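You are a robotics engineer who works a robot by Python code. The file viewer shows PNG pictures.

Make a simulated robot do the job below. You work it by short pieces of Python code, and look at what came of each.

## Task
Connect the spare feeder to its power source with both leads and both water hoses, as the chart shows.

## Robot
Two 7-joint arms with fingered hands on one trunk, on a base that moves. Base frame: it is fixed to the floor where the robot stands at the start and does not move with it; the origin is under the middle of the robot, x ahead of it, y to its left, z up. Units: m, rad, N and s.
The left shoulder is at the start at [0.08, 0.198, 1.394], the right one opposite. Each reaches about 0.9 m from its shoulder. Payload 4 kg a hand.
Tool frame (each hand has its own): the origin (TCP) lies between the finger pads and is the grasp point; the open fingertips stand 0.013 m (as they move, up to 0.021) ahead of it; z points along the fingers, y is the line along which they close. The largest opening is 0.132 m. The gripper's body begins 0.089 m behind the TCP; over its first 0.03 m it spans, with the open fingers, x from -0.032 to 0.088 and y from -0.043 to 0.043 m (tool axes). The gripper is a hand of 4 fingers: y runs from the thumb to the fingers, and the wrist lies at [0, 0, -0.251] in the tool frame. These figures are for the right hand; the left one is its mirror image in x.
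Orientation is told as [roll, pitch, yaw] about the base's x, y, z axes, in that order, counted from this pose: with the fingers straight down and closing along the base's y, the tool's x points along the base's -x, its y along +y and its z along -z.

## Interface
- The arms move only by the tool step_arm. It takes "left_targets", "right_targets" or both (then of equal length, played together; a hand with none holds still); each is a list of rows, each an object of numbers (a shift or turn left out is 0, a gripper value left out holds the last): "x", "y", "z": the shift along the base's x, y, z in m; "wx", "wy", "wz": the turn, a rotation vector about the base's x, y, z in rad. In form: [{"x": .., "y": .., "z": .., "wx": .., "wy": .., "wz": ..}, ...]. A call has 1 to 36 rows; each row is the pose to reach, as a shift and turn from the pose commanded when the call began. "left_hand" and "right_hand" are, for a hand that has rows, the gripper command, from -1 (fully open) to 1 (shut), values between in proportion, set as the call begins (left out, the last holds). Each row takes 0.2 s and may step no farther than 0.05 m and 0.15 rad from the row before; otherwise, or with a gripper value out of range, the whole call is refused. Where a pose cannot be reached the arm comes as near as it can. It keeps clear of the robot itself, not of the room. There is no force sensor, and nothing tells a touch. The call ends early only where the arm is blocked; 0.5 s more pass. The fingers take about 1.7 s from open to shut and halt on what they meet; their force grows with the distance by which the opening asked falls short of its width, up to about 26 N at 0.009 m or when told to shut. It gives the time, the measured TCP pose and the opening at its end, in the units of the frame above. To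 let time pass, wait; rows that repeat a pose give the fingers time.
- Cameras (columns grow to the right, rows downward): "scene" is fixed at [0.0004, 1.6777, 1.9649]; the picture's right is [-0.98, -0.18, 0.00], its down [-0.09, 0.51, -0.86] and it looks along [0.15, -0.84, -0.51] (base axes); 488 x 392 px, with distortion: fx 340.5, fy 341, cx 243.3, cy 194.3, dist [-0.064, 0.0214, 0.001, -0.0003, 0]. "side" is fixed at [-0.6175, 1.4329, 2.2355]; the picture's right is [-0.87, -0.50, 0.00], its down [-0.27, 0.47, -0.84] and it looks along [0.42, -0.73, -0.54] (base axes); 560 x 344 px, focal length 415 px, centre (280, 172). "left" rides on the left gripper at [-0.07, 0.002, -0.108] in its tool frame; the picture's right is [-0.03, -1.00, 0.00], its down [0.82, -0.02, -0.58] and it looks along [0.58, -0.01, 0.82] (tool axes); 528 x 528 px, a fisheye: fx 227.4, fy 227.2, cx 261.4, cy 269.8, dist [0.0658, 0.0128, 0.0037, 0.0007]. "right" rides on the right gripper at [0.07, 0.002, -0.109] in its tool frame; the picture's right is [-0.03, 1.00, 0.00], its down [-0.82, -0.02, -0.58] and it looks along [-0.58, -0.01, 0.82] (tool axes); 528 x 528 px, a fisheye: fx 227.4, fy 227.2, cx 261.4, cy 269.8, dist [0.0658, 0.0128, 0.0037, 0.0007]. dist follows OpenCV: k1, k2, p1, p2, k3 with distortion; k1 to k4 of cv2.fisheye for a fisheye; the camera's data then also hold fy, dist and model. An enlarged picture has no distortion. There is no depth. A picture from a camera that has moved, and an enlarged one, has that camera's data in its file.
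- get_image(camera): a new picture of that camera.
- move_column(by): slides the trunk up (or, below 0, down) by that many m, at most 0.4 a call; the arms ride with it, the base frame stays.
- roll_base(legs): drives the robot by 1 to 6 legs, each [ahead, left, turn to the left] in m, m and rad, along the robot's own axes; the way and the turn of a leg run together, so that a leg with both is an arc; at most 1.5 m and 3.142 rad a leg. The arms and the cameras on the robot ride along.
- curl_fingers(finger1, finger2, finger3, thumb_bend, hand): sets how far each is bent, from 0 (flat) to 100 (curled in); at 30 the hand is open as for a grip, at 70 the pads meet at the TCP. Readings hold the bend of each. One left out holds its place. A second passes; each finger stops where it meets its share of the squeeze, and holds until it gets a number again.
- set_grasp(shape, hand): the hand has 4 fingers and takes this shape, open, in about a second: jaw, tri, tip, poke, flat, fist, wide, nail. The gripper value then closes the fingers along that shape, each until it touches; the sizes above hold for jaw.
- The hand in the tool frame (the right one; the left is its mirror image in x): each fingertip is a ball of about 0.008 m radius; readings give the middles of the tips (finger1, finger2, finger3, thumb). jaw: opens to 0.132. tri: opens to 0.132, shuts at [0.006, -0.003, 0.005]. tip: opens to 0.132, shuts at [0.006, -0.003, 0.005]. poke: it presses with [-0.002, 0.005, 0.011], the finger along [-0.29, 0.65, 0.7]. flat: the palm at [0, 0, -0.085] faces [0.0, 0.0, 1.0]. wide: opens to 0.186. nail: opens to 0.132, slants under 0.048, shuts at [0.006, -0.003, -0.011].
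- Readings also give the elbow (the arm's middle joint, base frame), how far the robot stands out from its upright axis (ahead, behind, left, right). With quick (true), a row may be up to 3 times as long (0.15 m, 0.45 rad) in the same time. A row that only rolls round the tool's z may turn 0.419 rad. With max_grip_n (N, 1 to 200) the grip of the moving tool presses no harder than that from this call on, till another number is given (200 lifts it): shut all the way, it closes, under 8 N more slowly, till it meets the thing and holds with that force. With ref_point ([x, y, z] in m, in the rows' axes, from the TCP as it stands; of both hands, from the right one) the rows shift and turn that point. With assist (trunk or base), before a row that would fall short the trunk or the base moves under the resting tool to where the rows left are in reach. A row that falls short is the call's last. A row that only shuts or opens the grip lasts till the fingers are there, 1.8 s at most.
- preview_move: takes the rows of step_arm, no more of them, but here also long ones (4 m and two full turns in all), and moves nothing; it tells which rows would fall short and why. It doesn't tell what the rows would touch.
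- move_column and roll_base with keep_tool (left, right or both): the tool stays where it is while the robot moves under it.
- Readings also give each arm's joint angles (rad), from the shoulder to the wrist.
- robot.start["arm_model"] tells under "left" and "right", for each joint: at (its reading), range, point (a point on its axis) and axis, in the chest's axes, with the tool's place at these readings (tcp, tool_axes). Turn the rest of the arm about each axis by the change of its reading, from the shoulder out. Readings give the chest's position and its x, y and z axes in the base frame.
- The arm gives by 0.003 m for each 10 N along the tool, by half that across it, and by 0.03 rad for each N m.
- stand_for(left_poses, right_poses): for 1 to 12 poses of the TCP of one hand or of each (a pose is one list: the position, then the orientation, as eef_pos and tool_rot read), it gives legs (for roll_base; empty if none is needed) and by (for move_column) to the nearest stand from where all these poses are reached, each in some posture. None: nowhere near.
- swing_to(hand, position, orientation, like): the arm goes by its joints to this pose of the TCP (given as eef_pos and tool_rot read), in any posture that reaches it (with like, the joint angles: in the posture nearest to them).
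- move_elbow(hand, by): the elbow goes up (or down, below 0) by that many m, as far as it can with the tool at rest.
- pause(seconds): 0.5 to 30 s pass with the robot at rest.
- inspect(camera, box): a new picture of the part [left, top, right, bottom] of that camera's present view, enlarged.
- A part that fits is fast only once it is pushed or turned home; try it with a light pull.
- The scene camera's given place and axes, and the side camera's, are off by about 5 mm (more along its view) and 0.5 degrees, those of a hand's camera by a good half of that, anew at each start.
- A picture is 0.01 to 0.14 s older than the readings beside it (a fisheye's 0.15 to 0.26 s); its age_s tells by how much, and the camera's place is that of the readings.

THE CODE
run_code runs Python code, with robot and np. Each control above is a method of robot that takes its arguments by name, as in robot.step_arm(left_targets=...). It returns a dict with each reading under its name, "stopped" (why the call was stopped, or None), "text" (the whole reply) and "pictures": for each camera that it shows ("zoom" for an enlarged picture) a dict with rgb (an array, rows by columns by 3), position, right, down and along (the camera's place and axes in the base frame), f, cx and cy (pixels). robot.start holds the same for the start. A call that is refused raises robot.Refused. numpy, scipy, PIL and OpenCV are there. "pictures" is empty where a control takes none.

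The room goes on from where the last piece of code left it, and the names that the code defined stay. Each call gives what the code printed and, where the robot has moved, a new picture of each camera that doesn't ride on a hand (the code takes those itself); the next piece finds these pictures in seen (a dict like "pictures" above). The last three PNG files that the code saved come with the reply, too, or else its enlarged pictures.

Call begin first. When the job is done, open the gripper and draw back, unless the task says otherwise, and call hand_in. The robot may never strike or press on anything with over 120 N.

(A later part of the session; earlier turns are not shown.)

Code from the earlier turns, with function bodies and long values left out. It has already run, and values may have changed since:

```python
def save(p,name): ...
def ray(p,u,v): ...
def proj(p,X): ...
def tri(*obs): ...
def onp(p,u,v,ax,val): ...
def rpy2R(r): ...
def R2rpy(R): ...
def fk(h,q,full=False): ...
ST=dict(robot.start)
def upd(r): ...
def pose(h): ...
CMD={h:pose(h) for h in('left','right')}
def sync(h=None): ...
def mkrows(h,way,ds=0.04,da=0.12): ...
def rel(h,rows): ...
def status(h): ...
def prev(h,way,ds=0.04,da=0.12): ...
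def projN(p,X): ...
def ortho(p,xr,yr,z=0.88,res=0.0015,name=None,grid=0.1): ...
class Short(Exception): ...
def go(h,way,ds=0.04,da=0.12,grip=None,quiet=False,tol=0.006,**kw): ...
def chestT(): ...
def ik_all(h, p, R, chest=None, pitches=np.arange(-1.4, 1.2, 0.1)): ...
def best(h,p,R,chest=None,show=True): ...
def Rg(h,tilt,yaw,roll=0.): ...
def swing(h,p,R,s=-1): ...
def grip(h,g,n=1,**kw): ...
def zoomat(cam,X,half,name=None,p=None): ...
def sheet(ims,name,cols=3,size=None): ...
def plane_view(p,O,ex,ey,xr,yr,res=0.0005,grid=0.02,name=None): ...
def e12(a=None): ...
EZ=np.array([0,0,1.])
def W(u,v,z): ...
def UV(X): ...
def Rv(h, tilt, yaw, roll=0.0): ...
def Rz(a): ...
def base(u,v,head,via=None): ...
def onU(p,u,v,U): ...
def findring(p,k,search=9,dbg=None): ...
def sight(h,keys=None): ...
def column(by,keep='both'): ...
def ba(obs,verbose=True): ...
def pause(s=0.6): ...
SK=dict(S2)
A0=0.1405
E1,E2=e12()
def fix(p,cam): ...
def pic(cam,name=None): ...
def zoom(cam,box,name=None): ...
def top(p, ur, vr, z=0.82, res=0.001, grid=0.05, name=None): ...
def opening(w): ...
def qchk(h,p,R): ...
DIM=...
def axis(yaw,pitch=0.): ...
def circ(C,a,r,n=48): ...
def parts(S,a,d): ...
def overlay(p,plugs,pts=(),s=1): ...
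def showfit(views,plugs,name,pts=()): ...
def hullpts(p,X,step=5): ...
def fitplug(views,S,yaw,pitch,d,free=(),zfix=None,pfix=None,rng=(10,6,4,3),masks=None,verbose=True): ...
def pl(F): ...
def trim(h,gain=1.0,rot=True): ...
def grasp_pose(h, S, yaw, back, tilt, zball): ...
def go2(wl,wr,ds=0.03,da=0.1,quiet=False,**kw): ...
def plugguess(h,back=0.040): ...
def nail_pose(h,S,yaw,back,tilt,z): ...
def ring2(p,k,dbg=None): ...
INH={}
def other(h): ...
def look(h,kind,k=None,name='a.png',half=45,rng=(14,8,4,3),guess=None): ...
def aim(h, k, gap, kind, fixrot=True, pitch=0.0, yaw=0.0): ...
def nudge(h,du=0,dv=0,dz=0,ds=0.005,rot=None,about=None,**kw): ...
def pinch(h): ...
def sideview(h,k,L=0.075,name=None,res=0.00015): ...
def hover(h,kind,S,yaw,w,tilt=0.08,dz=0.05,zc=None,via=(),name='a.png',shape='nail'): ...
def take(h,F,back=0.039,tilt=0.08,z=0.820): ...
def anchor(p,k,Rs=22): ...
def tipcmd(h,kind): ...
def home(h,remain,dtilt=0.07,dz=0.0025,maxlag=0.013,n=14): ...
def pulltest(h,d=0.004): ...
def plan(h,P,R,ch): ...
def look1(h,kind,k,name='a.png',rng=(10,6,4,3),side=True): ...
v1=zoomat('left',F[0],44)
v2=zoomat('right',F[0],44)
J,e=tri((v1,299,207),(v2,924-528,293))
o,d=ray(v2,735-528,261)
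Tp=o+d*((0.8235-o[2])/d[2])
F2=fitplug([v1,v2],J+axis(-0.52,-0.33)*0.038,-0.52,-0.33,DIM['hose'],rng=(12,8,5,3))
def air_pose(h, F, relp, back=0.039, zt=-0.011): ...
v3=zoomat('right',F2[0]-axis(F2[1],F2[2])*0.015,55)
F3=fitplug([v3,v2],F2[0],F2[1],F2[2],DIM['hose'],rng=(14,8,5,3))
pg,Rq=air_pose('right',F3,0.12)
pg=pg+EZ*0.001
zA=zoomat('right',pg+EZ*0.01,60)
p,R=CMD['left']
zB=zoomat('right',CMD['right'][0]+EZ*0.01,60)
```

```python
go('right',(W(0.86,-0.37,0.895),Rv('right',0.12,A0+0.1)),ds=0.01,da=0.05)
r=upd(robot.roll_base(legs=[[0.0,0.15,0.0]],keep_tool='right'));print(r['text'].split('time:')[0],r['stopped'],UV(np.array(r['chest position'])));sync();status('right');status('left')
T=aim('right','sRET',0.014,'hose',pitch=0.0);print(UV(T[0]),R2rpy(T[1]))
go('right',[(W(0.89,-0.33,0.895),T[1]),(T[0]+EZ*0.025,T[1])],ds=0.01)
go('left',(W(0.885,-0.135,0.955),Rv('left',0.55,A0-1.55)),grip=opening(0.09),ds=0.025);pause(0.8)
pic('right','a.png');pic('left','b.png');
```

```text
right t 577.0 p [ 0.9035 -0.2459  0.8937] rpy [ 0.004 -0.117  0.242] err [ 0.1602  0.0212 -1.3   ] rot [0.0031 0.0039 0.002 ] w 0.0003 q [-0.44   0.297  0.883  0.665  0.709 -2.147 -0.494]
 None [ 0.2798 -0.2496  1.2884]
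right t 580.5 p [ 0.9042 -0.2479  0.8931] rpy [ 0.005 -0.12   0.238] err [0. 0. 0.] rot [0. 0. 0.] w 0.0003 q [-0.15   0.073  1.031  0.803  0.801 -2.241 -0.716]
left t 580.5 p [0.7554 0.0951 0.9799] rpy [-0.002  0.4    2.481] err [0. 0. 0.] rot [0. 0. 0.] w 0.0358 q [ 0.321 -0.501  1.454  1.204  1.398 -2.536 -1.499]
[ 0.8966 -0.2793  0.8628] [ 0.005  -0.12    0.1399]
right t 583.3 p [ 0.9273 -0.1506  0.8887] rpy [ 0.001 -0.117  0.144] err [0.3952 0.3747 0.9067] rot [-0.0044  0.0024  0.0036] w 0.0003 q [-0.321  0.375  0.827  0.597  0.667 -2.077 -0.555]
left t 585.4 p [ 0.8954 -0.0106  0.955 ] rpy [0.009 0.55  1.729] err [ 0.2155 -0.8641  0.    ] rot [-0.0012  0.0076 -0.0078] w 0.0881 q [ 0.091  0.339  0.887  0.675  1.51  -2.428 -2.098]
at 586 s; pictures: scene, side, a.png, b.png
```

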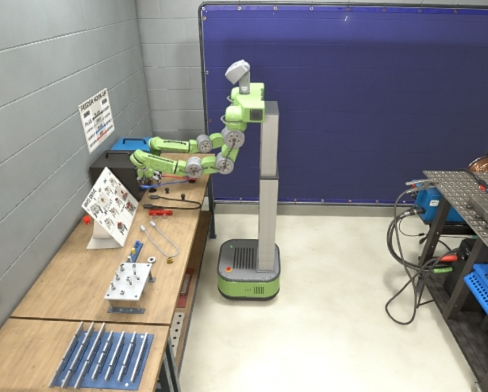

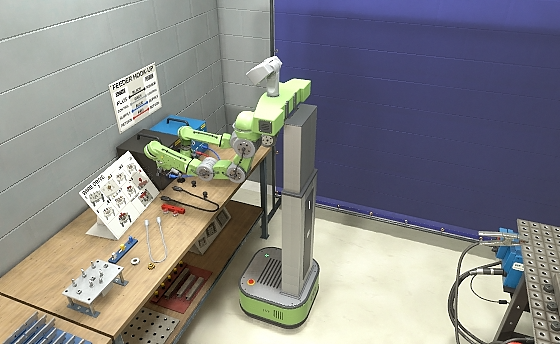

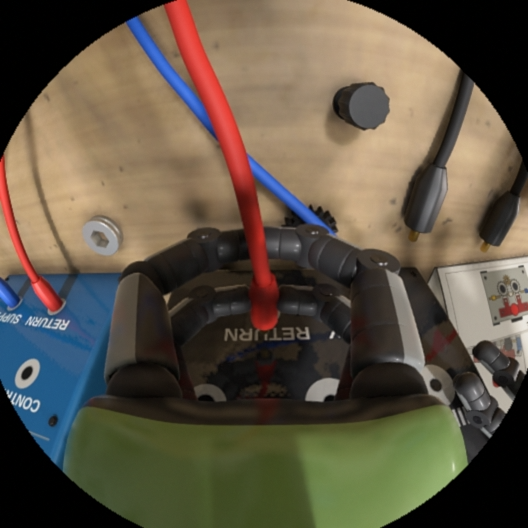

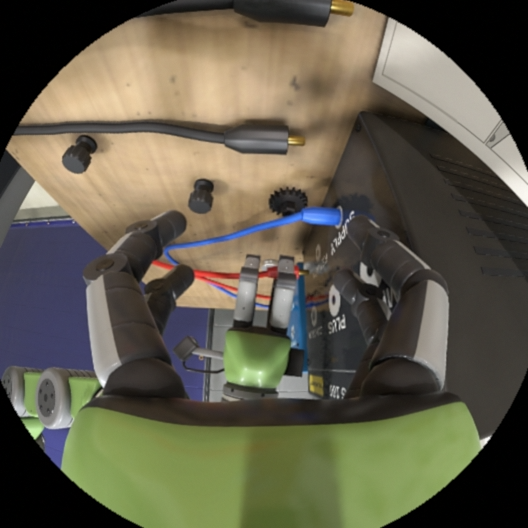

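```python
p,R=pose('right');S=p+R@INH['right'][0]
v1=zoomat('left',S,44);v2=zoomat('right',S,55);sheet([v1,v2],'b.png',2)
look('right','hose',guess=(S-EZ*0.004,axis(0,-0.2)),rng=(25,16,8,4,3));
```

```text
S [ 0.934  -0.2803  0.8976] yaw 0.007 pitch -0.161 {} n 135 med 0.91
  in hand [-37.912   -0.5514  -5.1138] [-0.9613  0.0025  0.2754]
at 586 s; pictures: b.png, a.png
```

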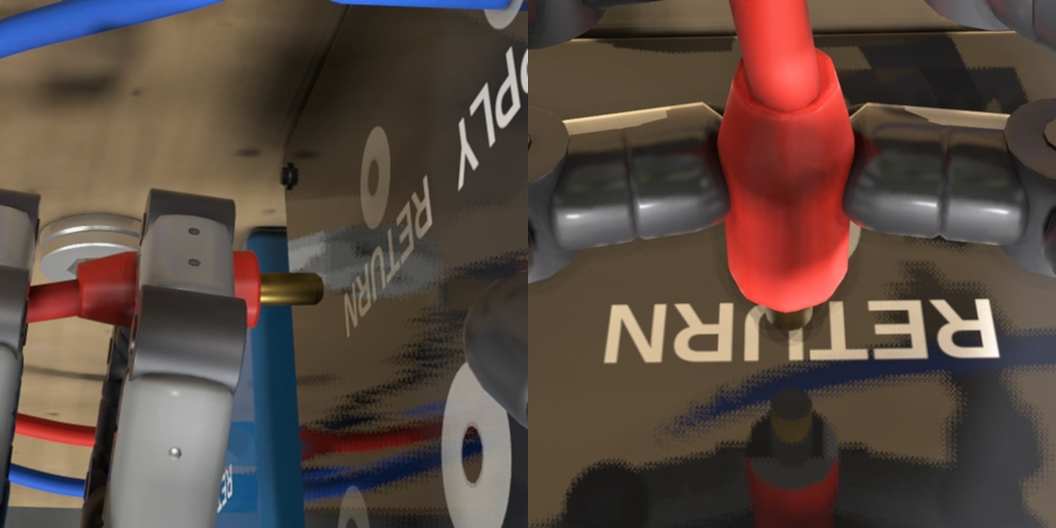

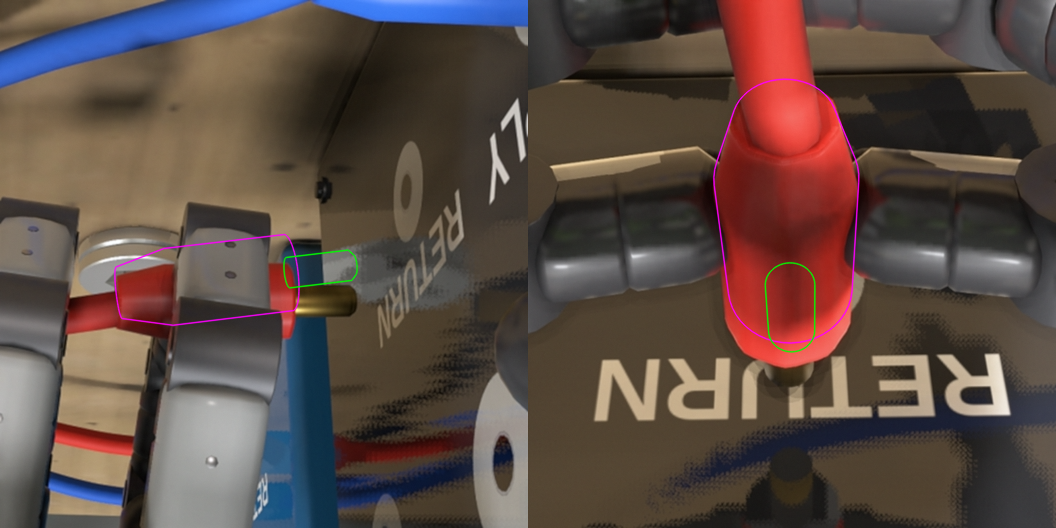

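```python
INH['right']=(np.array([-0.039,0,-0.009]),np.array([-0.9928,0,0.1197]))
look('right','hose',rng=(14,8,4,3),name='b.png')
T=aim('right','sRET',0.010,'hose',pitch=0.0);print(UV(T[0]),R2rpy(T[1]))
go('right',T,ds=0.005);pause(0.8)
look('right','hose','sRET');pic('right','c.png');
```

```text
S [ 0.9347 -0.2807  0.9013] yaw -0.005 pitch -0.034 {} n 185 med 0.61
  in hand [-39.0482  -0.9129  -8.6678] [-0.9884 -0.0087  0.1516]
[ 0.9012 -0.2787  0.8604] [ 0.0049 -0.1522  0.1485]
right t 587.9 p [ 0.9319 -0.1504  0.8618] rpy [ 0.002 -0.148  0.148] err [ 0.5284 -0.6613  1.3584] rot [-0.0034  0.0037 -0.0009] w 0.0003 q [-0.323  0.36   0.766  0.628  0.599 -1.967 -0.614]
  ring n 120 shift [ 0.854   1.0429 -1.4352]
  ring n 73 shift [ 0.6805 -1.2256  1.1697]
S [ 0.9387 -0.2801  0.8775] yaw -0.000 pitch -0.025 {} n 215 med 0.66
  in hand [-39.0586  -0.9711  -9.6337] [-0.9847 -0.0082  0.1743]
  tip-socket mm [-9.7756 -0.7733  2.1571] shoulder [-24.7709  -0.7678   2.535 ]
at 589 s; pictures: scene, side, b.png, a.png, c.png
```

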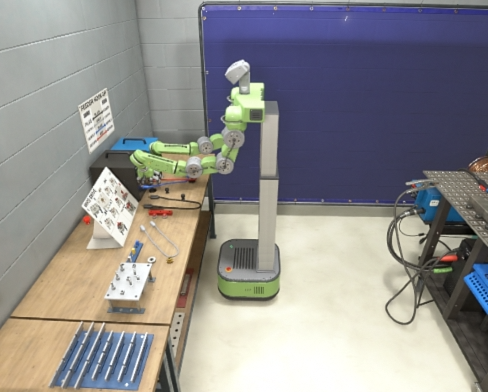

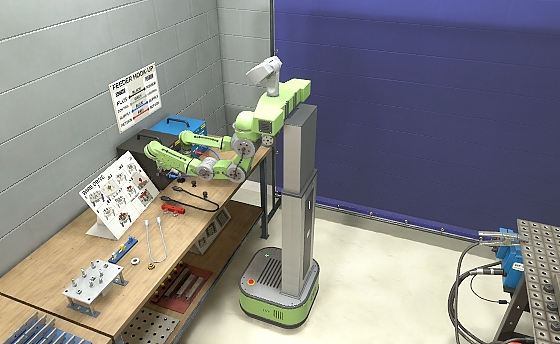

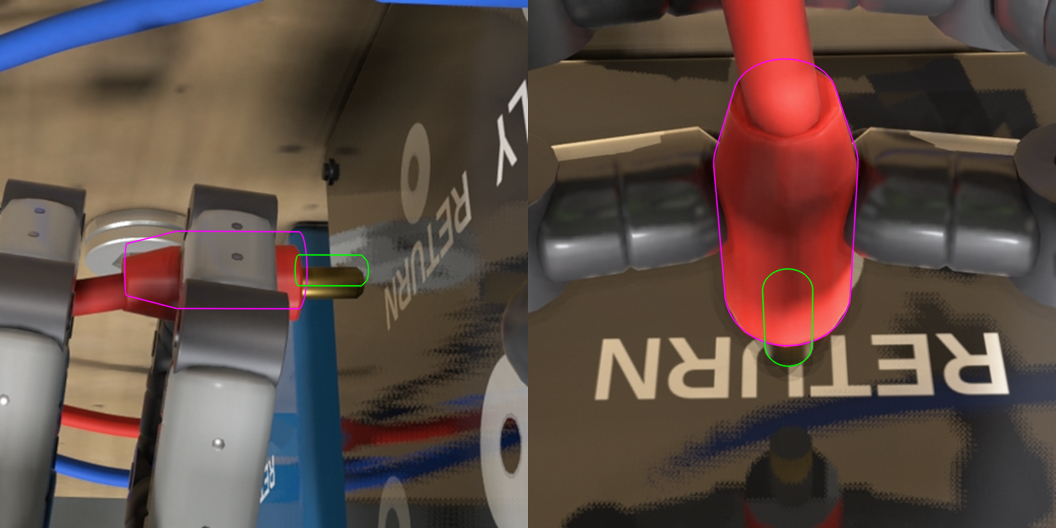

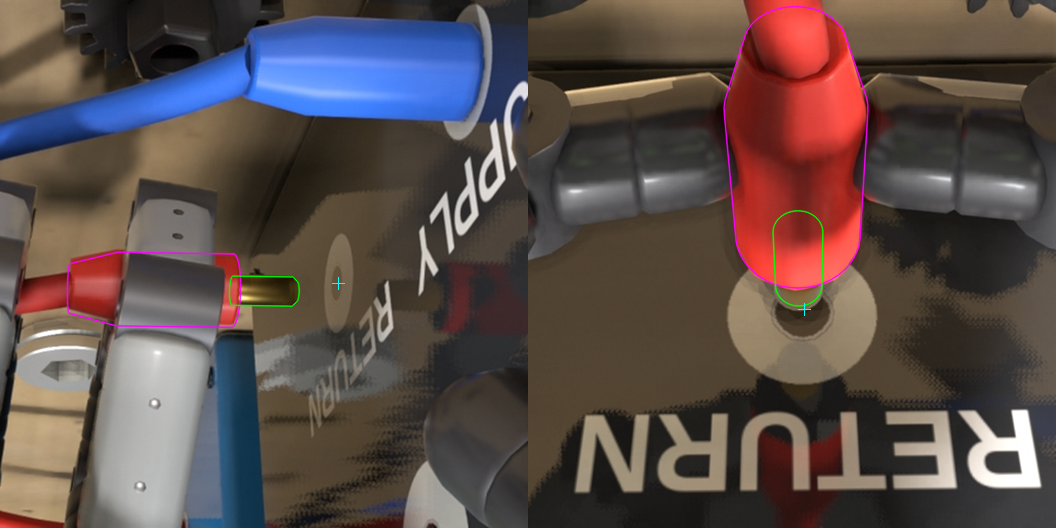

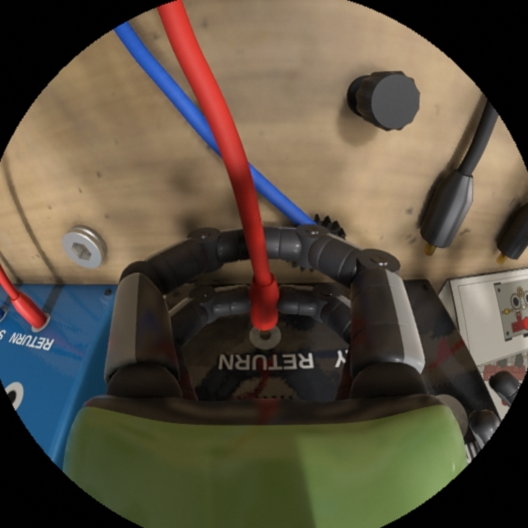

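```python
nudge('right',0.007,0.0008,-0.0020,ds=0.003,rot=-E2*0.02,about=tipcmd('right','hose'));pause(0.8)
S,a,tip,_=look('right','hose','sRET',rng=(10,6,4,3));
```

```text
right t 589.7 p [ 0.9392 -0.1488  0.8588] rpy [ 0.002 -0.169  0.149] err [ 0.7002 -0.8774  1.3983] rot [-0.0031  0.0028  0.0001] w 0.0003 q [-0.321  0.374  0.74   0.632  0.572 -1.927 -0.639]
  ring n 115 shift [ 0.9287  0.9821 -1.2739]
  ring n 83 shift [ 0.7183 -1.7128  1.2669]
S [ 0.9459 -0.2793  0.8748] yaw 0.006 pitch 0.025 {} n 264 med 0.63
  in hand [-39.5067  -1.8829 -10.2377] [-0.9893 -0.0032  0.1456]
  tip-socket mm [-2.6478  0.1613  0.2547] shoulder [-17.6429   0.0777  -0.1181]
at 590 s; pictures: scene, side, a.png
```

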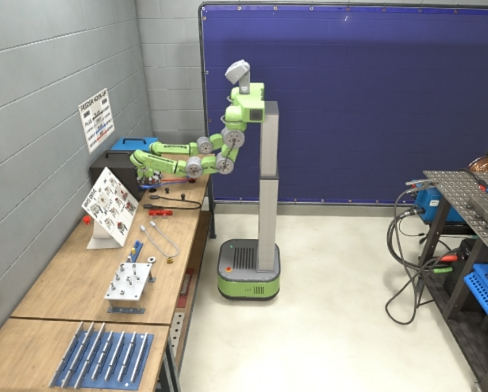

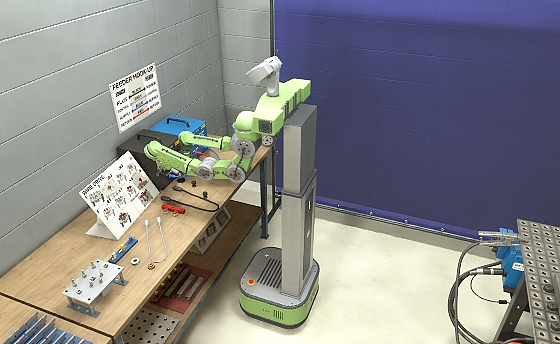

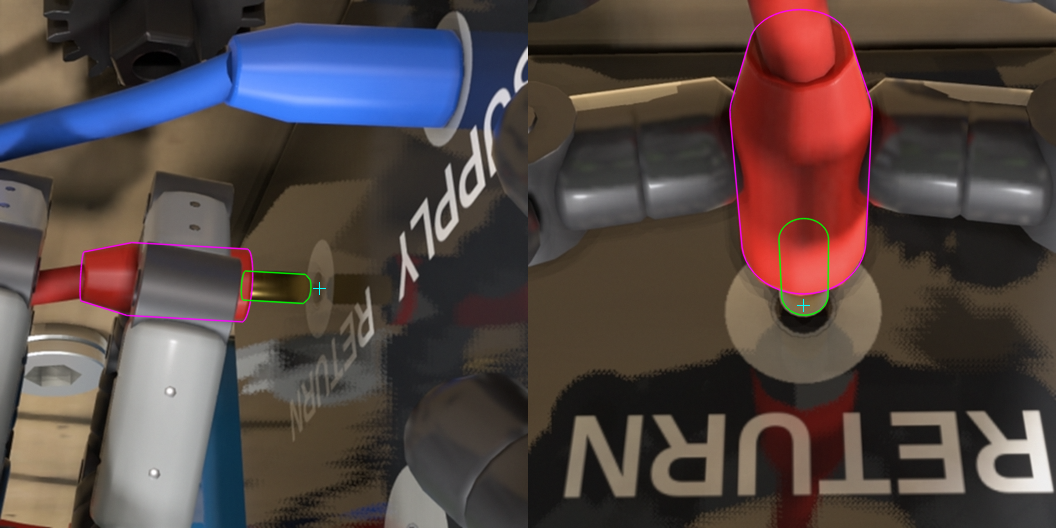

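```python
uA=UV(pose('right')[0])[0]
nudge('right',0.008,0,0,ds=0.002);adv=UV(pose('right')[0])[0]-uA;print('adv',adv*1000)
if adv>0.0055:
    home('right',0.0176-adv,dtilt=0.0,dz=0.0008)
pause();sideview('right','sRET',name='a.png');
```

```text
right t 591.5 p [ 0.9463 -0.1481  0.8576] rpy [ 0.002 -0.169  0.149] err [-0.121  -1.2977  0.1983] rot [-0.0031  0.0028  0.0001] w 0.0003 q [-0.318  0.417  0.707  0.606  0.562 -1.904 -0.653]
adv 7.568109694713887
   adv 1.4 lag 0.9 [-1.167  -0.1617] 0.0003
   adv 3.1 lag 1.2 [-1.5041  0.1783] 0.0003
   adv 5.8 lag 0.5 [-1.3871  0.6183] 0.0003
   adv 6.4 lag 1.9 [-1.0611  0.3583] 0.0003
   adv 6.6 lag 3.7 [-0.382   0.0983] 0.0003
   adv 8.4 lag 3.9 [-0.139  -0.1017] 0.0003
   adv 10.3 lag 4.0 [-0.6031  0.1983] 0.0003
home
  ring n 49 shift [ 1.6674  1.0788 -0.9984]
  ring n 76 shift [0.5382 0.7569 0.8461]
at 597 s; pictures: scene, side, a.png
```

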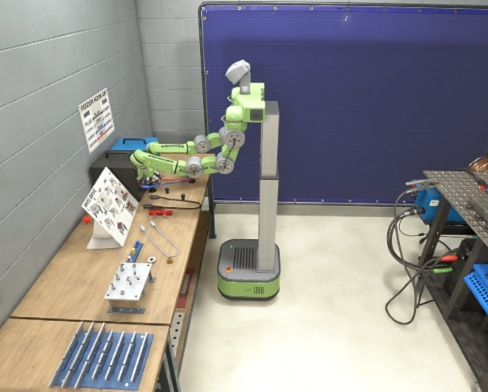

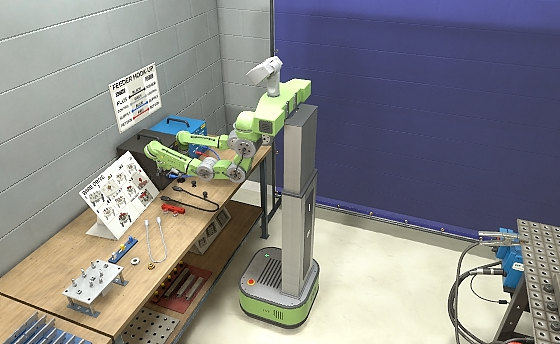

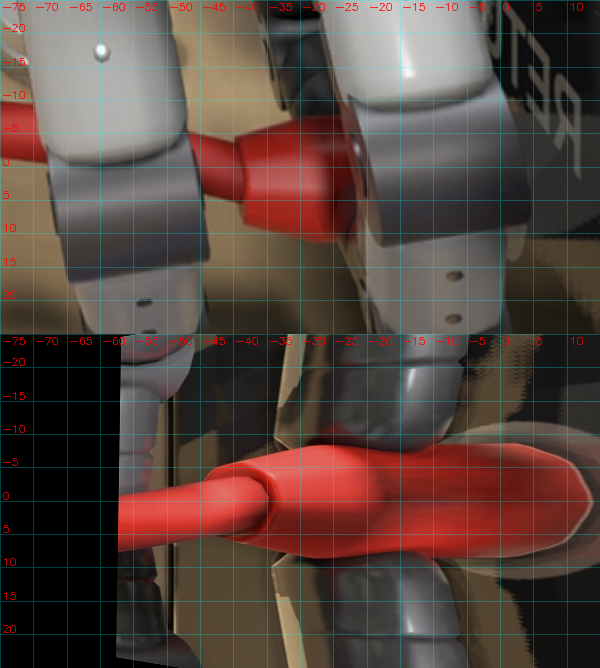

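```python
u0=UV(pose('right')[0])[0]
for i in range(2):
    nudge('right',0.002,0,0,ds=0.002,tol=0.03,quiet=True);print((UV(pose('right')[0])[0]-u0)*1000,(UV(CMD['right'][0])[0]-UV(pose('right')[0])[0])*1000)
pulltest('right');pause();sideview('right','sRET',name='a.png');
```

```text
1.4562236438230292 4.564736081936194
1.7672712946052993 6.253688431153925
pull: hand moved -0.1 of 4.0
  ring n 43 shift [ 0.6619  1.403  -2.2595]
  ring n 66 shift [-0.3291 -1.2055 -0.5144]
at 601 s; pictures: scene, side, a.png
```

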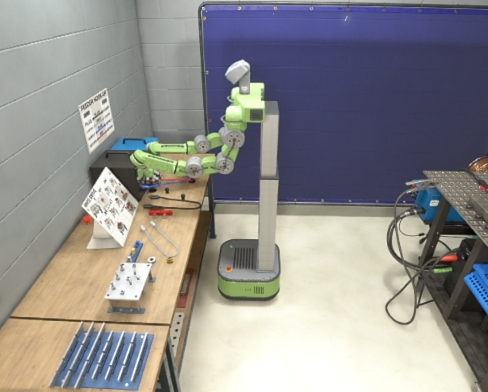

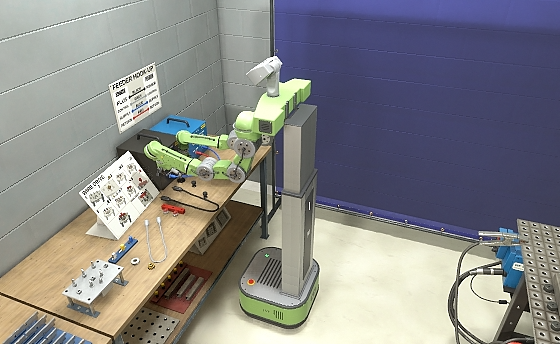

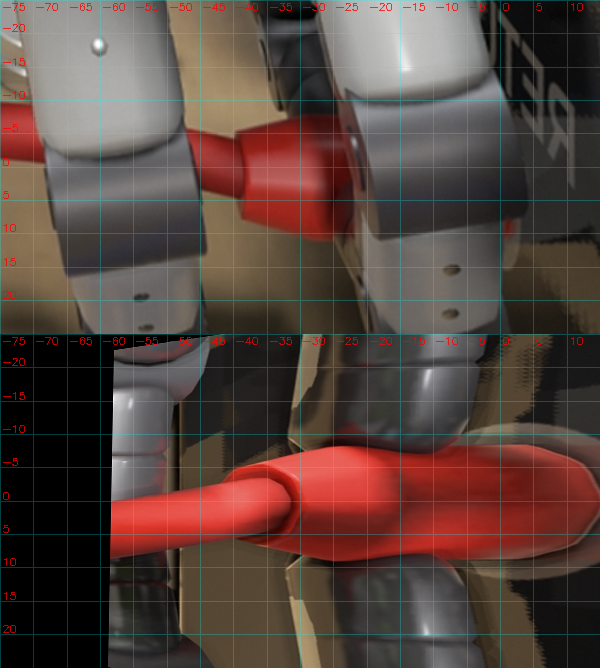

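```python
grip('right',opening(0.02),n=2);grip('right',opening(0.034),n=2)
nudge('right',-0.012,0,0.045,ds=0.01)
go('right',(W(0.80,-0.40,0.99),Rv('right',0.2,A0)),ds=0.02,grip=-0.7);pause(0.8)
zoomat('left',SK['sRET']-E1*0.02+E2*0.03,60,'c.png')
q=pic('right','a.png');top(q,(0.58,0.97),(-0.66,-0.05),z=0.83,res=0.0007,name='b.png');
```

```text
right grip 0.696969696969697 w 0.0207 bend [70.0, 70.0, 69.0, 54.0] tips [[0.0177, 0.0188, -0.0102], [-0.0176, 0.0184, -0.0113], [-0.0172, -0.0179, -0.0109], [0.0191, -0.0182, -0.011]]
right grip 0.48484848484848486 w 0.032 bend [65.0, 64.0, 64.0, 48.0] tips [[0.0177, 0.0245, -0.0114], [-0.0182, 0.0256, -0.0103], [-0.0179, -0.0249, -0.0102], [0.0195, -0.0249, -0.0104]]
right t 604.7 p [ 0.9461 -0.1478  0.9064] rpy [ 0.003 -0.17   0.147] err [-0.1182 -0.6195  2.5   ] rot [-0.002   0.0019 -0.0018] w 0.0321 q [-0.318  0.41   0.824  0.59   0.634 -2.039 -0.586]
right t 607.5 p [ 0.8488 -0.285   0.9912] rpy [ 0.    -0.196  0.143] err [ 0.6678 -0.9721  1.2   ] rot [-0.0006  0.004   0.0025] w 0.1098 q [-0.122 -0.309  1.534  0.922  0.995 -2.546 -0.442]
at 608 s; pictures: scene, side, c.png, a.png, b.png
```

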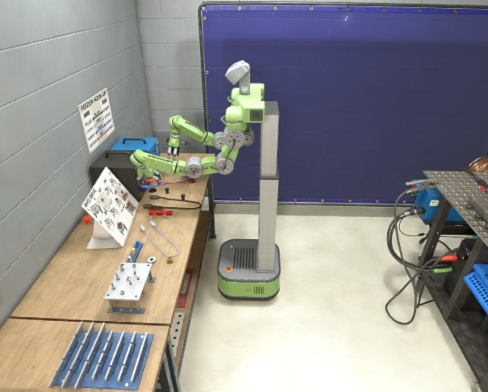

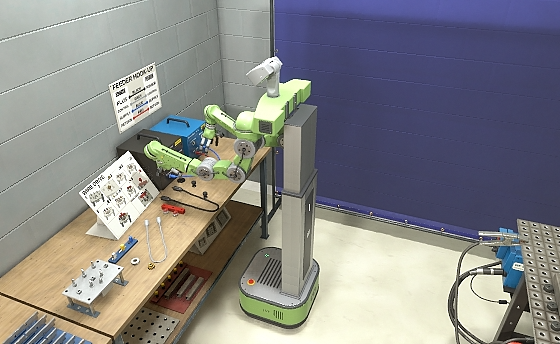

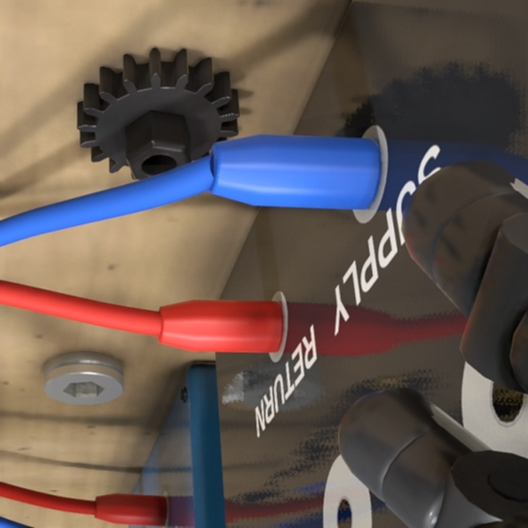

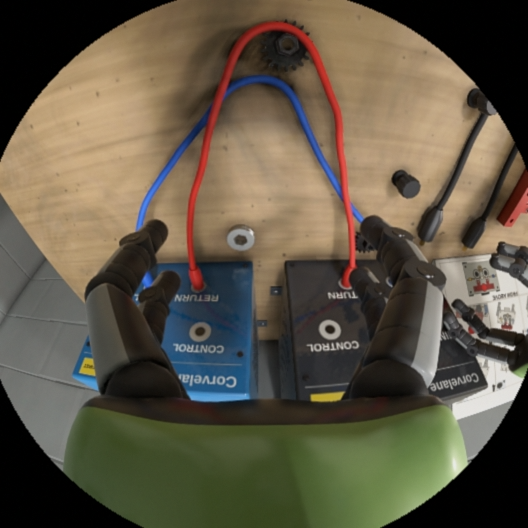

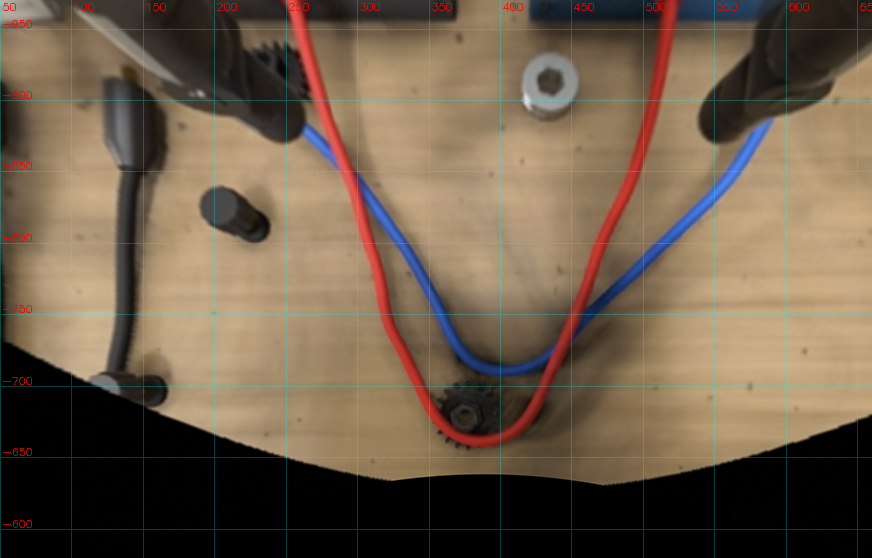

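```python
go2((W(0.80,-0.06,1.0),Rv('left',0.3,A0-0.7)),(W(0.78,-0.42,1.0),Rv('right',0.3,A0-0.3)))
upd(robot.set_grasp(shape='jaw',hand='right'));upd(robot.set_grasp(shape='jaw',hand='left'))
base(0.27,0.22,A0)
column(0.04)
go2((W(0.82,0.36,0.98),Rv('left',0.4,A0-0.9)),(W(0.796,0.15,0.90),Rv('right',0.1,A0-0.77)),right_hand=opening(0.06));pause(0.8)
p=pic('left','a.png');q=pic('right','b.png')
G1=zoomat('right',W(0.835,0.16,0.83),85);G2=zoomat('left',W(0.835,0.16,0.83),50);sheet([G1,G2],'c.png',2)
```

```text
left t 610.8 p [0.8006 0.0525 1.0005] rpy [0.001 0.301 2.582] err [ 0.0808 -0.1218  0.5   ] rot [-0.0013 -0.0003 -0.0004] w 0.0881 q [ 0.108 -0.333  1.539  0.969  1.255 -2.546 -1.246]
right t 610.8 p [ 0.8324 -0.306   1.0012] rpy [-0.001 -0.293 -0.16 ] err [1.27   0.6316 1.2   ] rot [ 0.0002  0.0071 -0.0008] w 0.1098 q [-0.143 -0.475  1.578  1.105  0.862 -2.515 -0.195]
[[-0.0029358084958546055, 0.47197837386961655, 0.0]]
 None [0.2392, 0.2518, 0.137] [0.2749 0.2207 1.2825]
 None [0.2414, 0.2544, 1.2931]
left t 620.6 p [0.7633 0.4717 0.9788] rpy [0.    0.402 2.383] err [ 1.794   0.4161 -1.2   ] rot [-0.0014 -0.0015  0.0009] w 0.1318 q [ 0.047 -0.25   1.375  0.984  1.21  -2.347 -1.511]
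right t 620.6 p [0.7676 0.2587 0.9005] rpy [ 0.    -0.105 -0.632] err [ 0.4494 -1.2923  0.5   ] rot [-0.0029 -0.004  -0.0025] w 0.0599 q [-0.332 -0.152  1.356  0.66   0.738 -2.288  0.342]
at 621 s; pictures: scene, side, a.png, b.png, c.png
```

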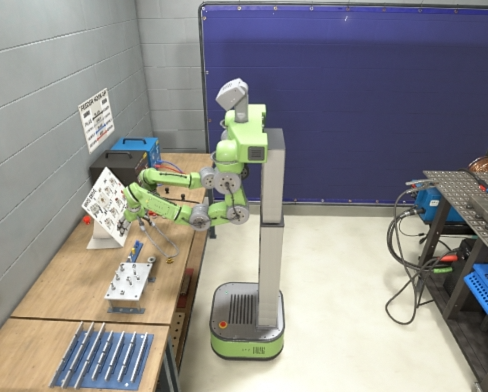

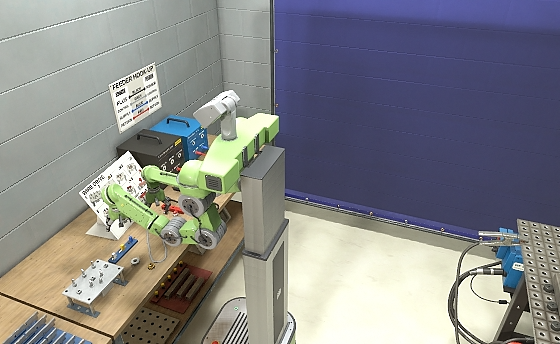

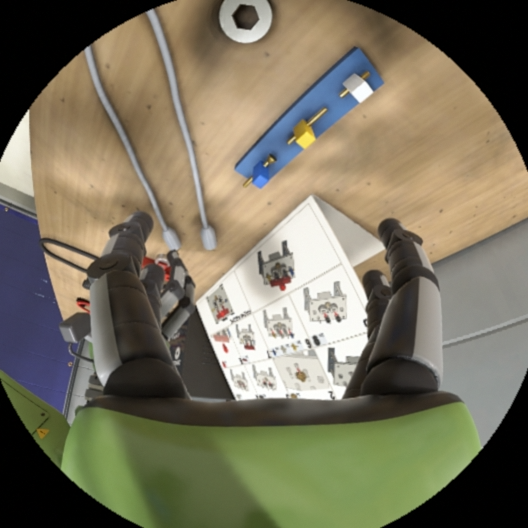

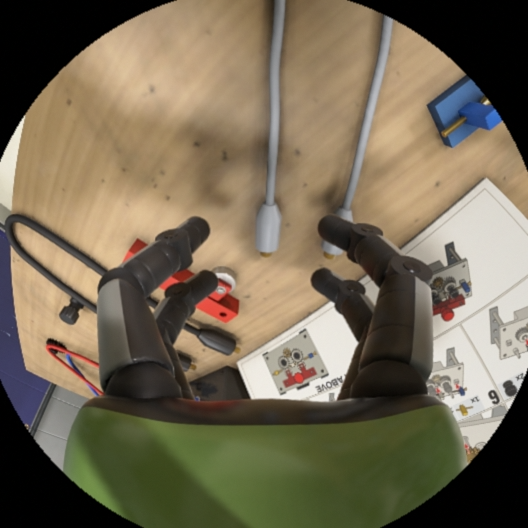

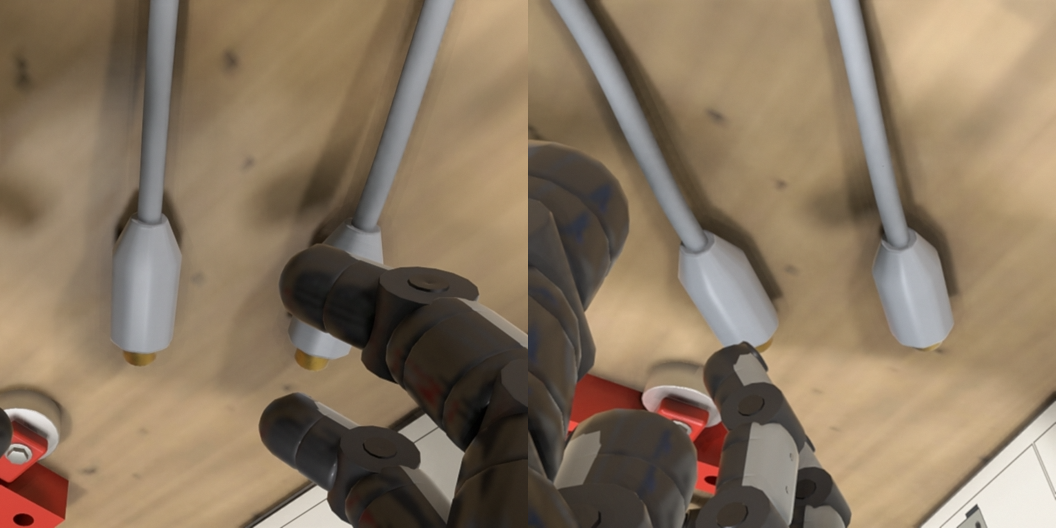

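```python
DIM['grey']=dict(r=.011,l1=.030,l=.042,r2=.0055,rp=.0058,lp=.012)
J,e=tri((G1,151,222),(G2,697-528,245));print(UV(J),e)
Tp=onp(G1,139,357,2,0.831);print(UV(Tp),np.linalg.norm(Tp-J));yw=np.arctan2((Tp-J)@E2,(Tp-J)@E1)
zz=zoomat('right',(J+Tp)/2,44)
FG=fitplug([zz,G2],J+axis(yw)*0.042,yw,0,DIM['grey'],free=('r','l1','l','r2'),rng=(20,12,6,4,3))
showfit([zz,G2],[pl(FG)],'a.png')
print(UV(tri((G1,367,228),(G2,897-528,243))[0]))
top(G1,(0.76,0.9),(0.08,0.24),z=0.831,res=0.00025,grid=0.01,name='b.png');
```

```text
[0.7969 0.1567 0.8329] [0.0002 0.0002]
[0.8303 0.1184 0.831 ] 0.05079326078862928
S [0.8239 0.1258 0.831 ] yaw -0.842 pitch -0.008 {'r': np.float64(10.63), 'l1': np.float64(29.97), 'l': np.float64(37.54), 'r2': np.float64(7.1)} n 209 med 0.45
[0.8433 0.2    0.8342]
at 621 s; pictures: a.png, b.png
```

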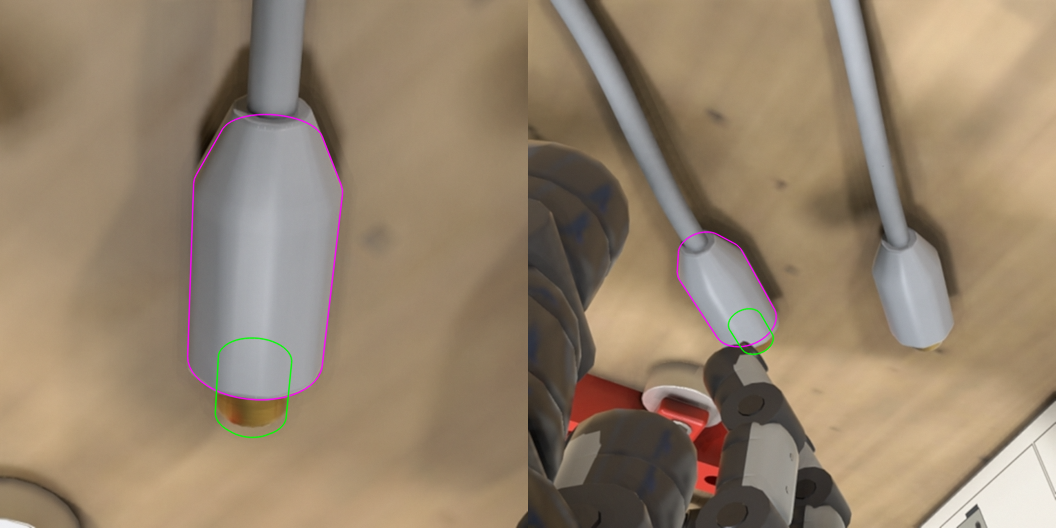

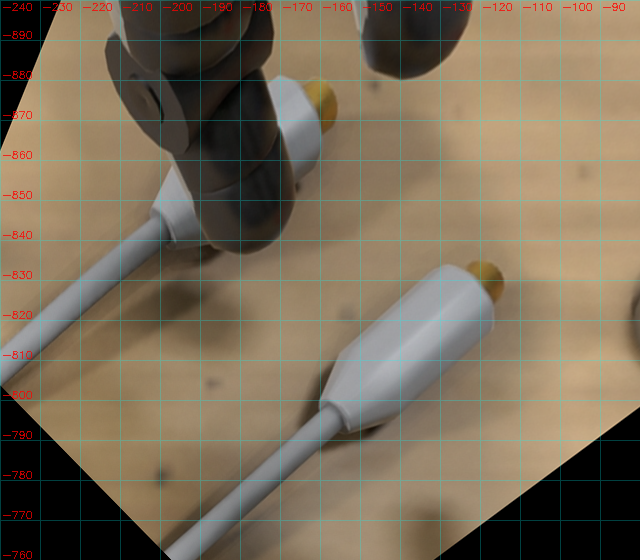

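```python
DIM['grey']=dict(r=.0106,l1=.030,l=.042,r2=.005,rp=.0057,lp=.010)
def takej(h,F,w,back=0.040,tilt=0.05,zb=0.8315,lift=0.035):
    pg,Rq=grasp_pose(h,F[0],F[1],back,tilt,zb)
    go(h,(pg+EZ*0.025,Rq),ds=0.02,grip=opening(w),quiet=True);trim(h);go(h,(pg,Rq),ds=0.006);pause(0.5);zA=zoomat(h,pg,65)
    grip(h,1.0);pause(0.6);zB=zoomat(h,pg,65);status(h)
    go(h,(pg+EZ*lift,Rq),ds=0.008);pause();print(ST[h+'_fingertips']);zC=zoomat(h,CMD[h][0],65)
    sheet([zA,zB,zC],'a.png')
    INH[h]=(Rq.T@(F[0]-pg),Rq.T@axis(F[1],F[2]));print(INH[h])
FG=fitplug([zz,G2],FG[0],FG[1],0,DIM['grey'],rng=(8,5,3))
takej('right',FG,0.036)
```

```text
S [0.8239 0.1258 0.8311] yaw -0.841 pitch -0.013 {} n 226 med 0.47
right t 623.2 p [0.7668 0.2661 0.8621] rpy [-0.001 -0.051 -0.703] err [-0.5627  0.1987  0.6062] rot [-0.0014 -0.0001 -0.0021] w 0.0353 q [-0.318 -0.105  1.26   0.621  0.721 -2.185  0.351]
right t 624.5 p [0.7668 0.2656 0.8375] rpy [-0.003 -0.051 -0.703] err [-0.5627 -0.3013  1.0062] rot [-0.0029  0.0012 -0.0022] w 0.0353 q [-0.318 -0.094  1.192  0.628  0.675 -2.11   0.307]
right grip 1.0 w 0.0041 bend [68.0, 65.0, 66.0, 70.0] tips [[0.0182, 0.0105, 0.0062], [-0.0184, 0.015, 0.0048], [-0.0182, -0.0149, 0.0041], [0.0196, -0.0075, 0.006]]
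right t 627.5 p [0.7667 0.2656 0.8379] rpy [-0.001 -0.051 -0.703] err [-0.6627 -0.3013  1.4062] rot [-0.0014 -0.0001 -0.0021] w 0.004 q [-0.318 -0.094  1.194  0.628  0.675 -2.11   0.307]
right t 628.9 p [0.7674 0.2665 0.8711] rpy [-0.001 -0.051 -0.703] err [ 0.0373  0.5987 -0.3938] rot [-0.0014 -0.0001 -0.0021] w 0.004 q [-0.319 -0.11   1.293  0.607  0.735 -2.211  0.365]
[[0.0182, 0.0105, 0.0062], [-0.0184, 0.015, 0.0048], [-0.0182, -0.0141, 0.0037], [0.0196, -0.0075, 0.006]]
(array([-0.0399, -0.    ,  0.0074]), array([-0.998 , -0.    ,  0.0626]))
at 629 s; pictures: scene, side, a.png
```

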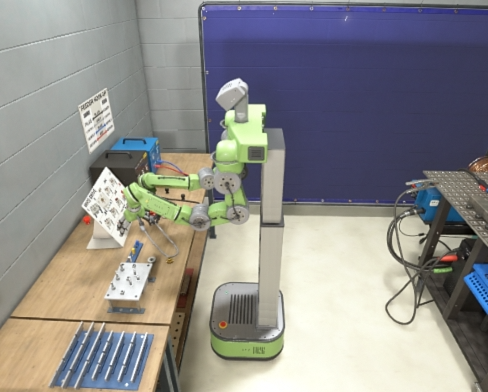

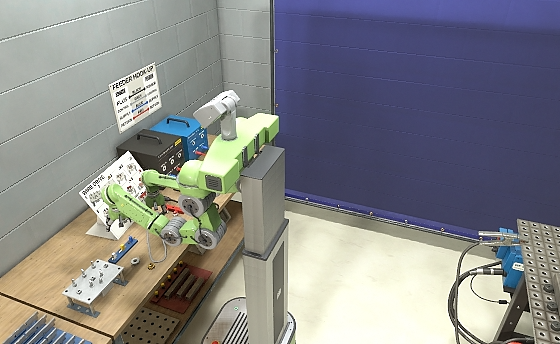

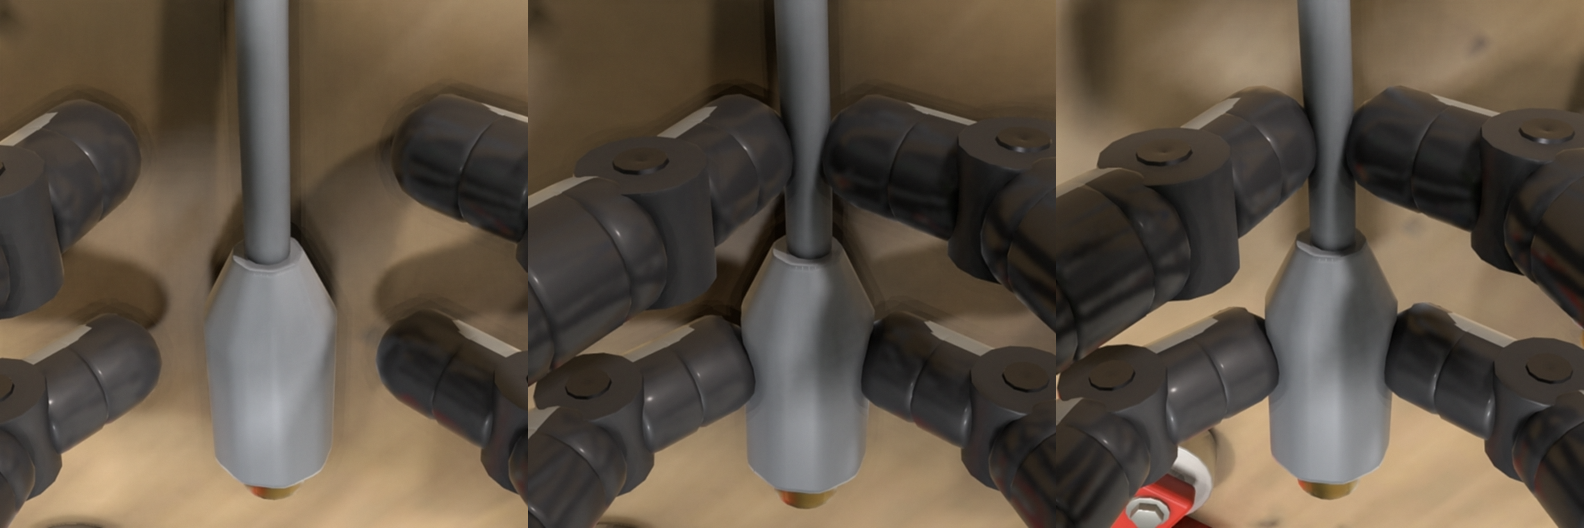

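```python
go('right',[(W(0.785,0.145,0.89),Rv('right',0.05,A0-0.87)),(W(0.70,0.085,0.89),Rv('right',0.05,A0-1.25))],ds=0.012,da=0.05)
go('left',(W(0.83,0.26,0.93),Rv('left',0.15,A0-0.8)),grip=opening(0.06),ds=0.025);pause(0.8)
p=pic('left','a.png');top(p,(0.58,0.95),(0.0,0.5),z=0.83,res=0.0007,name='b.png');
```

```text
right t 632.4 p [0.681  0.1814 0.8897] rpy [-0.001 -0.053 -1.105] err [-0.199  -0.7892 -0.3   ] rot [-0.0031 -0.0004  0.0044] w 0.004 q [-0.216 -0.688  1.611  0.984  0.89  -2.447  0.82 ]
left t 634.7 p [0.7869 0.3723 0.9308] rpy [0.003 0.152 2.485] err [ 1.4887 -1.3697  0.8   ] rot [-0.0036  0.0002  0.0025] w 0.0593 q [-0.279  0.002  1.29   0.665  0.923 -2.302 -1.223]
at 636 s; pictures: scene, side, a.png, b.png
```

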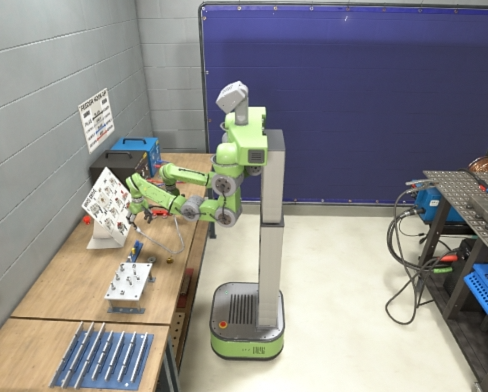

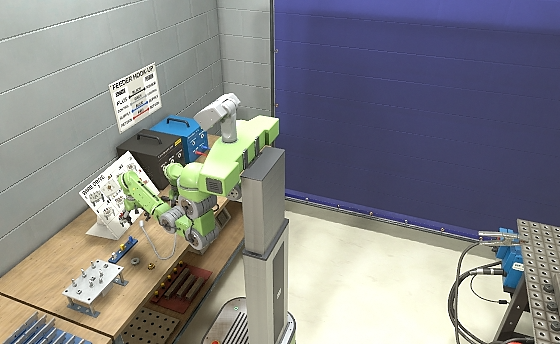

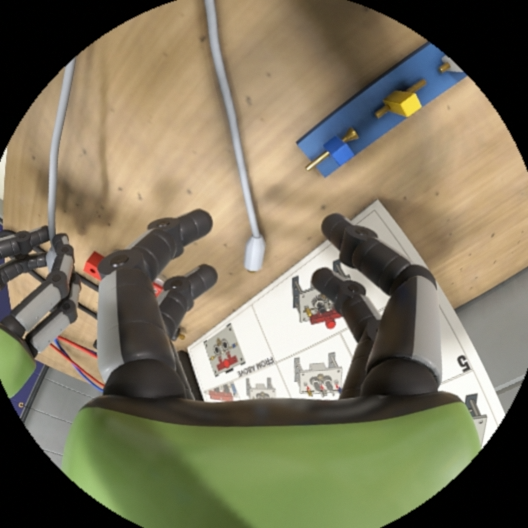

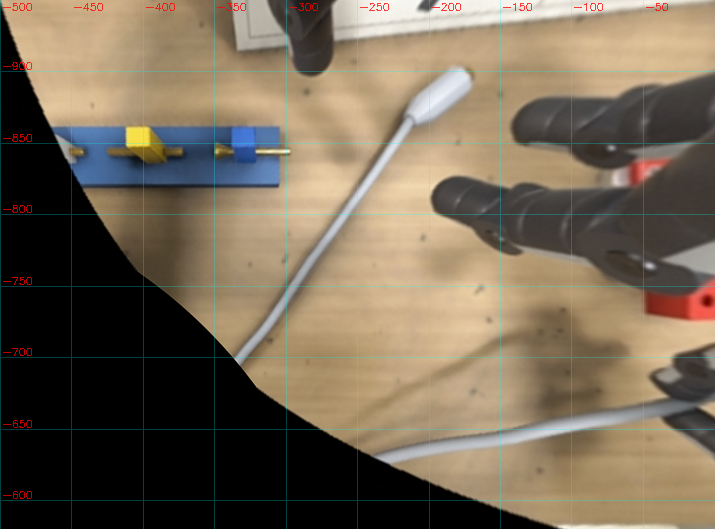

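```python
F=hover('left','grey',W(0.892,0.183,0),-0.88,0.038,tilt=0.05,dz=0.055,zc=0.831,name='b.png')
```

```text
left t 636.6 p [0.8294 0.3318 0.8854] rpy [0.003 0.046 2.407] err [ 0.6301 -0.5936  0.4   ] rot [0.0005 0.005  0.0048] w 0.0372 q [-0.367  0.389  0.911  0.471  0.771 -2.15  -1.332]
left t 637.6 p [0.8292 0.3316 0.8832] rpy [-0.005  0.052  2.398] err [ 0.4301 -0.7936 -1.8   ] rot [ 0.0023 -0.0048 -0.0038] w 0.0376 q [-0.368  0.375  0.916  0.487  0.764 -2.143 -1.344]
S [0.8913 0.1826 0.831 ] yaw -0.901 pitch 0.010 {} n 142 med 0.76
at 638 s; pictures: scene, side, b.png
```

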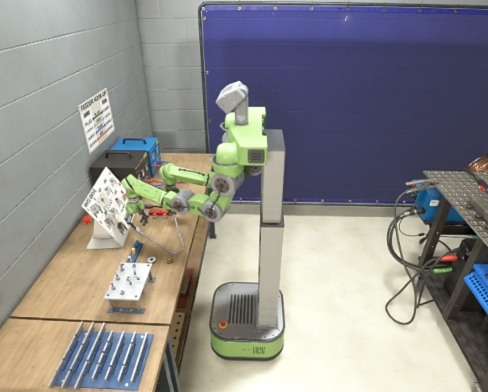

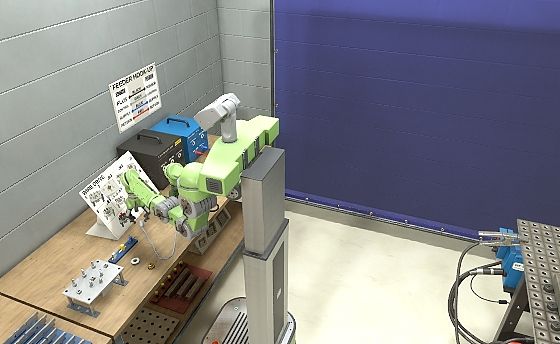

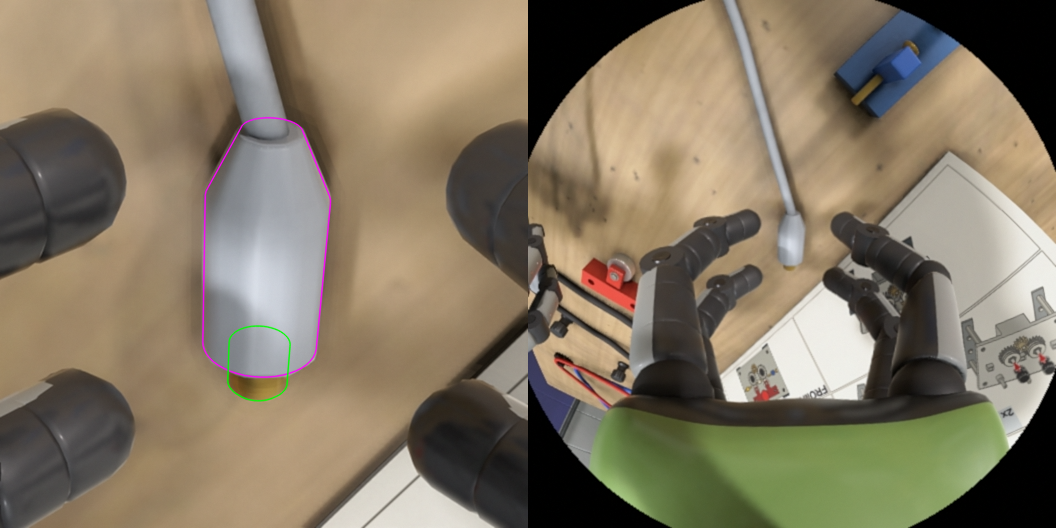

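```python
Fm=(F[0]-axis(F[1])*0.022+axis(-0.85)*0.022,-0.85,0.0,F[3])
takej('left',Fm,0.036,lift=0.055);pic('left','b.png');
```

```text
left t 639.9 p [0.8273 0.3312 0.8622] rpy [0.003 0.056 2.431] err [ 0.1397 -1.4409  0.7062] rot [-0.0062 -0.0026 -0.0013] w 0.0359 q [-0.367  0.365  0.874  0.497  0.735 -2.08  -1.349]
left t 641.2 p [0.8274 0.3326 0.8372] rpy [0.004 0.056 2.43 ] err [ 0.2397 -0.0409  0.7062] rot [-0.0069 -0.0019 -0.0023] w 0.0359 q [-0.367  0.375  0.808  0.503  0.693 -2.005 -1.393]
left grip 1.0 w 0.0035 bend [68.0, 66.0, 65.0, 70.0] tips [[-0.0179, 0.0106, 0.0059], [0.0181, 0.014, 0.0049], [0.0178, -0.0164, 0.0047], [-0.0178, -0.0078, 0.0056]]
left t 644.2 p [0.8275 0.3309 0.8365] rpy [0.004 0.054 2.432] err [ 0.3397 -1.7409  0.0062] rot [-0.0056 -0.0004 -0.0003] w 0.0035 q [-0.368  0.377  0.806  0.501  0.691 -2.004 -1.391]
left t 645.9 p [0.8264 0.3319 0.8912] rpy [0.002 0.054 2.43 ] err [-0.7603 -0.7409 -0.2938] rot [-0.0041 -0.0017 -0.0022] w 0.0034 q [-0.368  0.365  0.953  0.471  0.78  -2.159 -1.3  ]
[[-0.0179, 0.0106, 0.0059], [0.0181, 0.014, 0.0049], [0.0186, -0.0158, 0.004], [-0.0178, -0.0078, 0.0056]]
(array([ 0.0399, -0.    ,  0.0075]), array([0.9988, 0.    , 0.05  ]))
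at 647 s; pictures: scene, side, a.png, b.png
```

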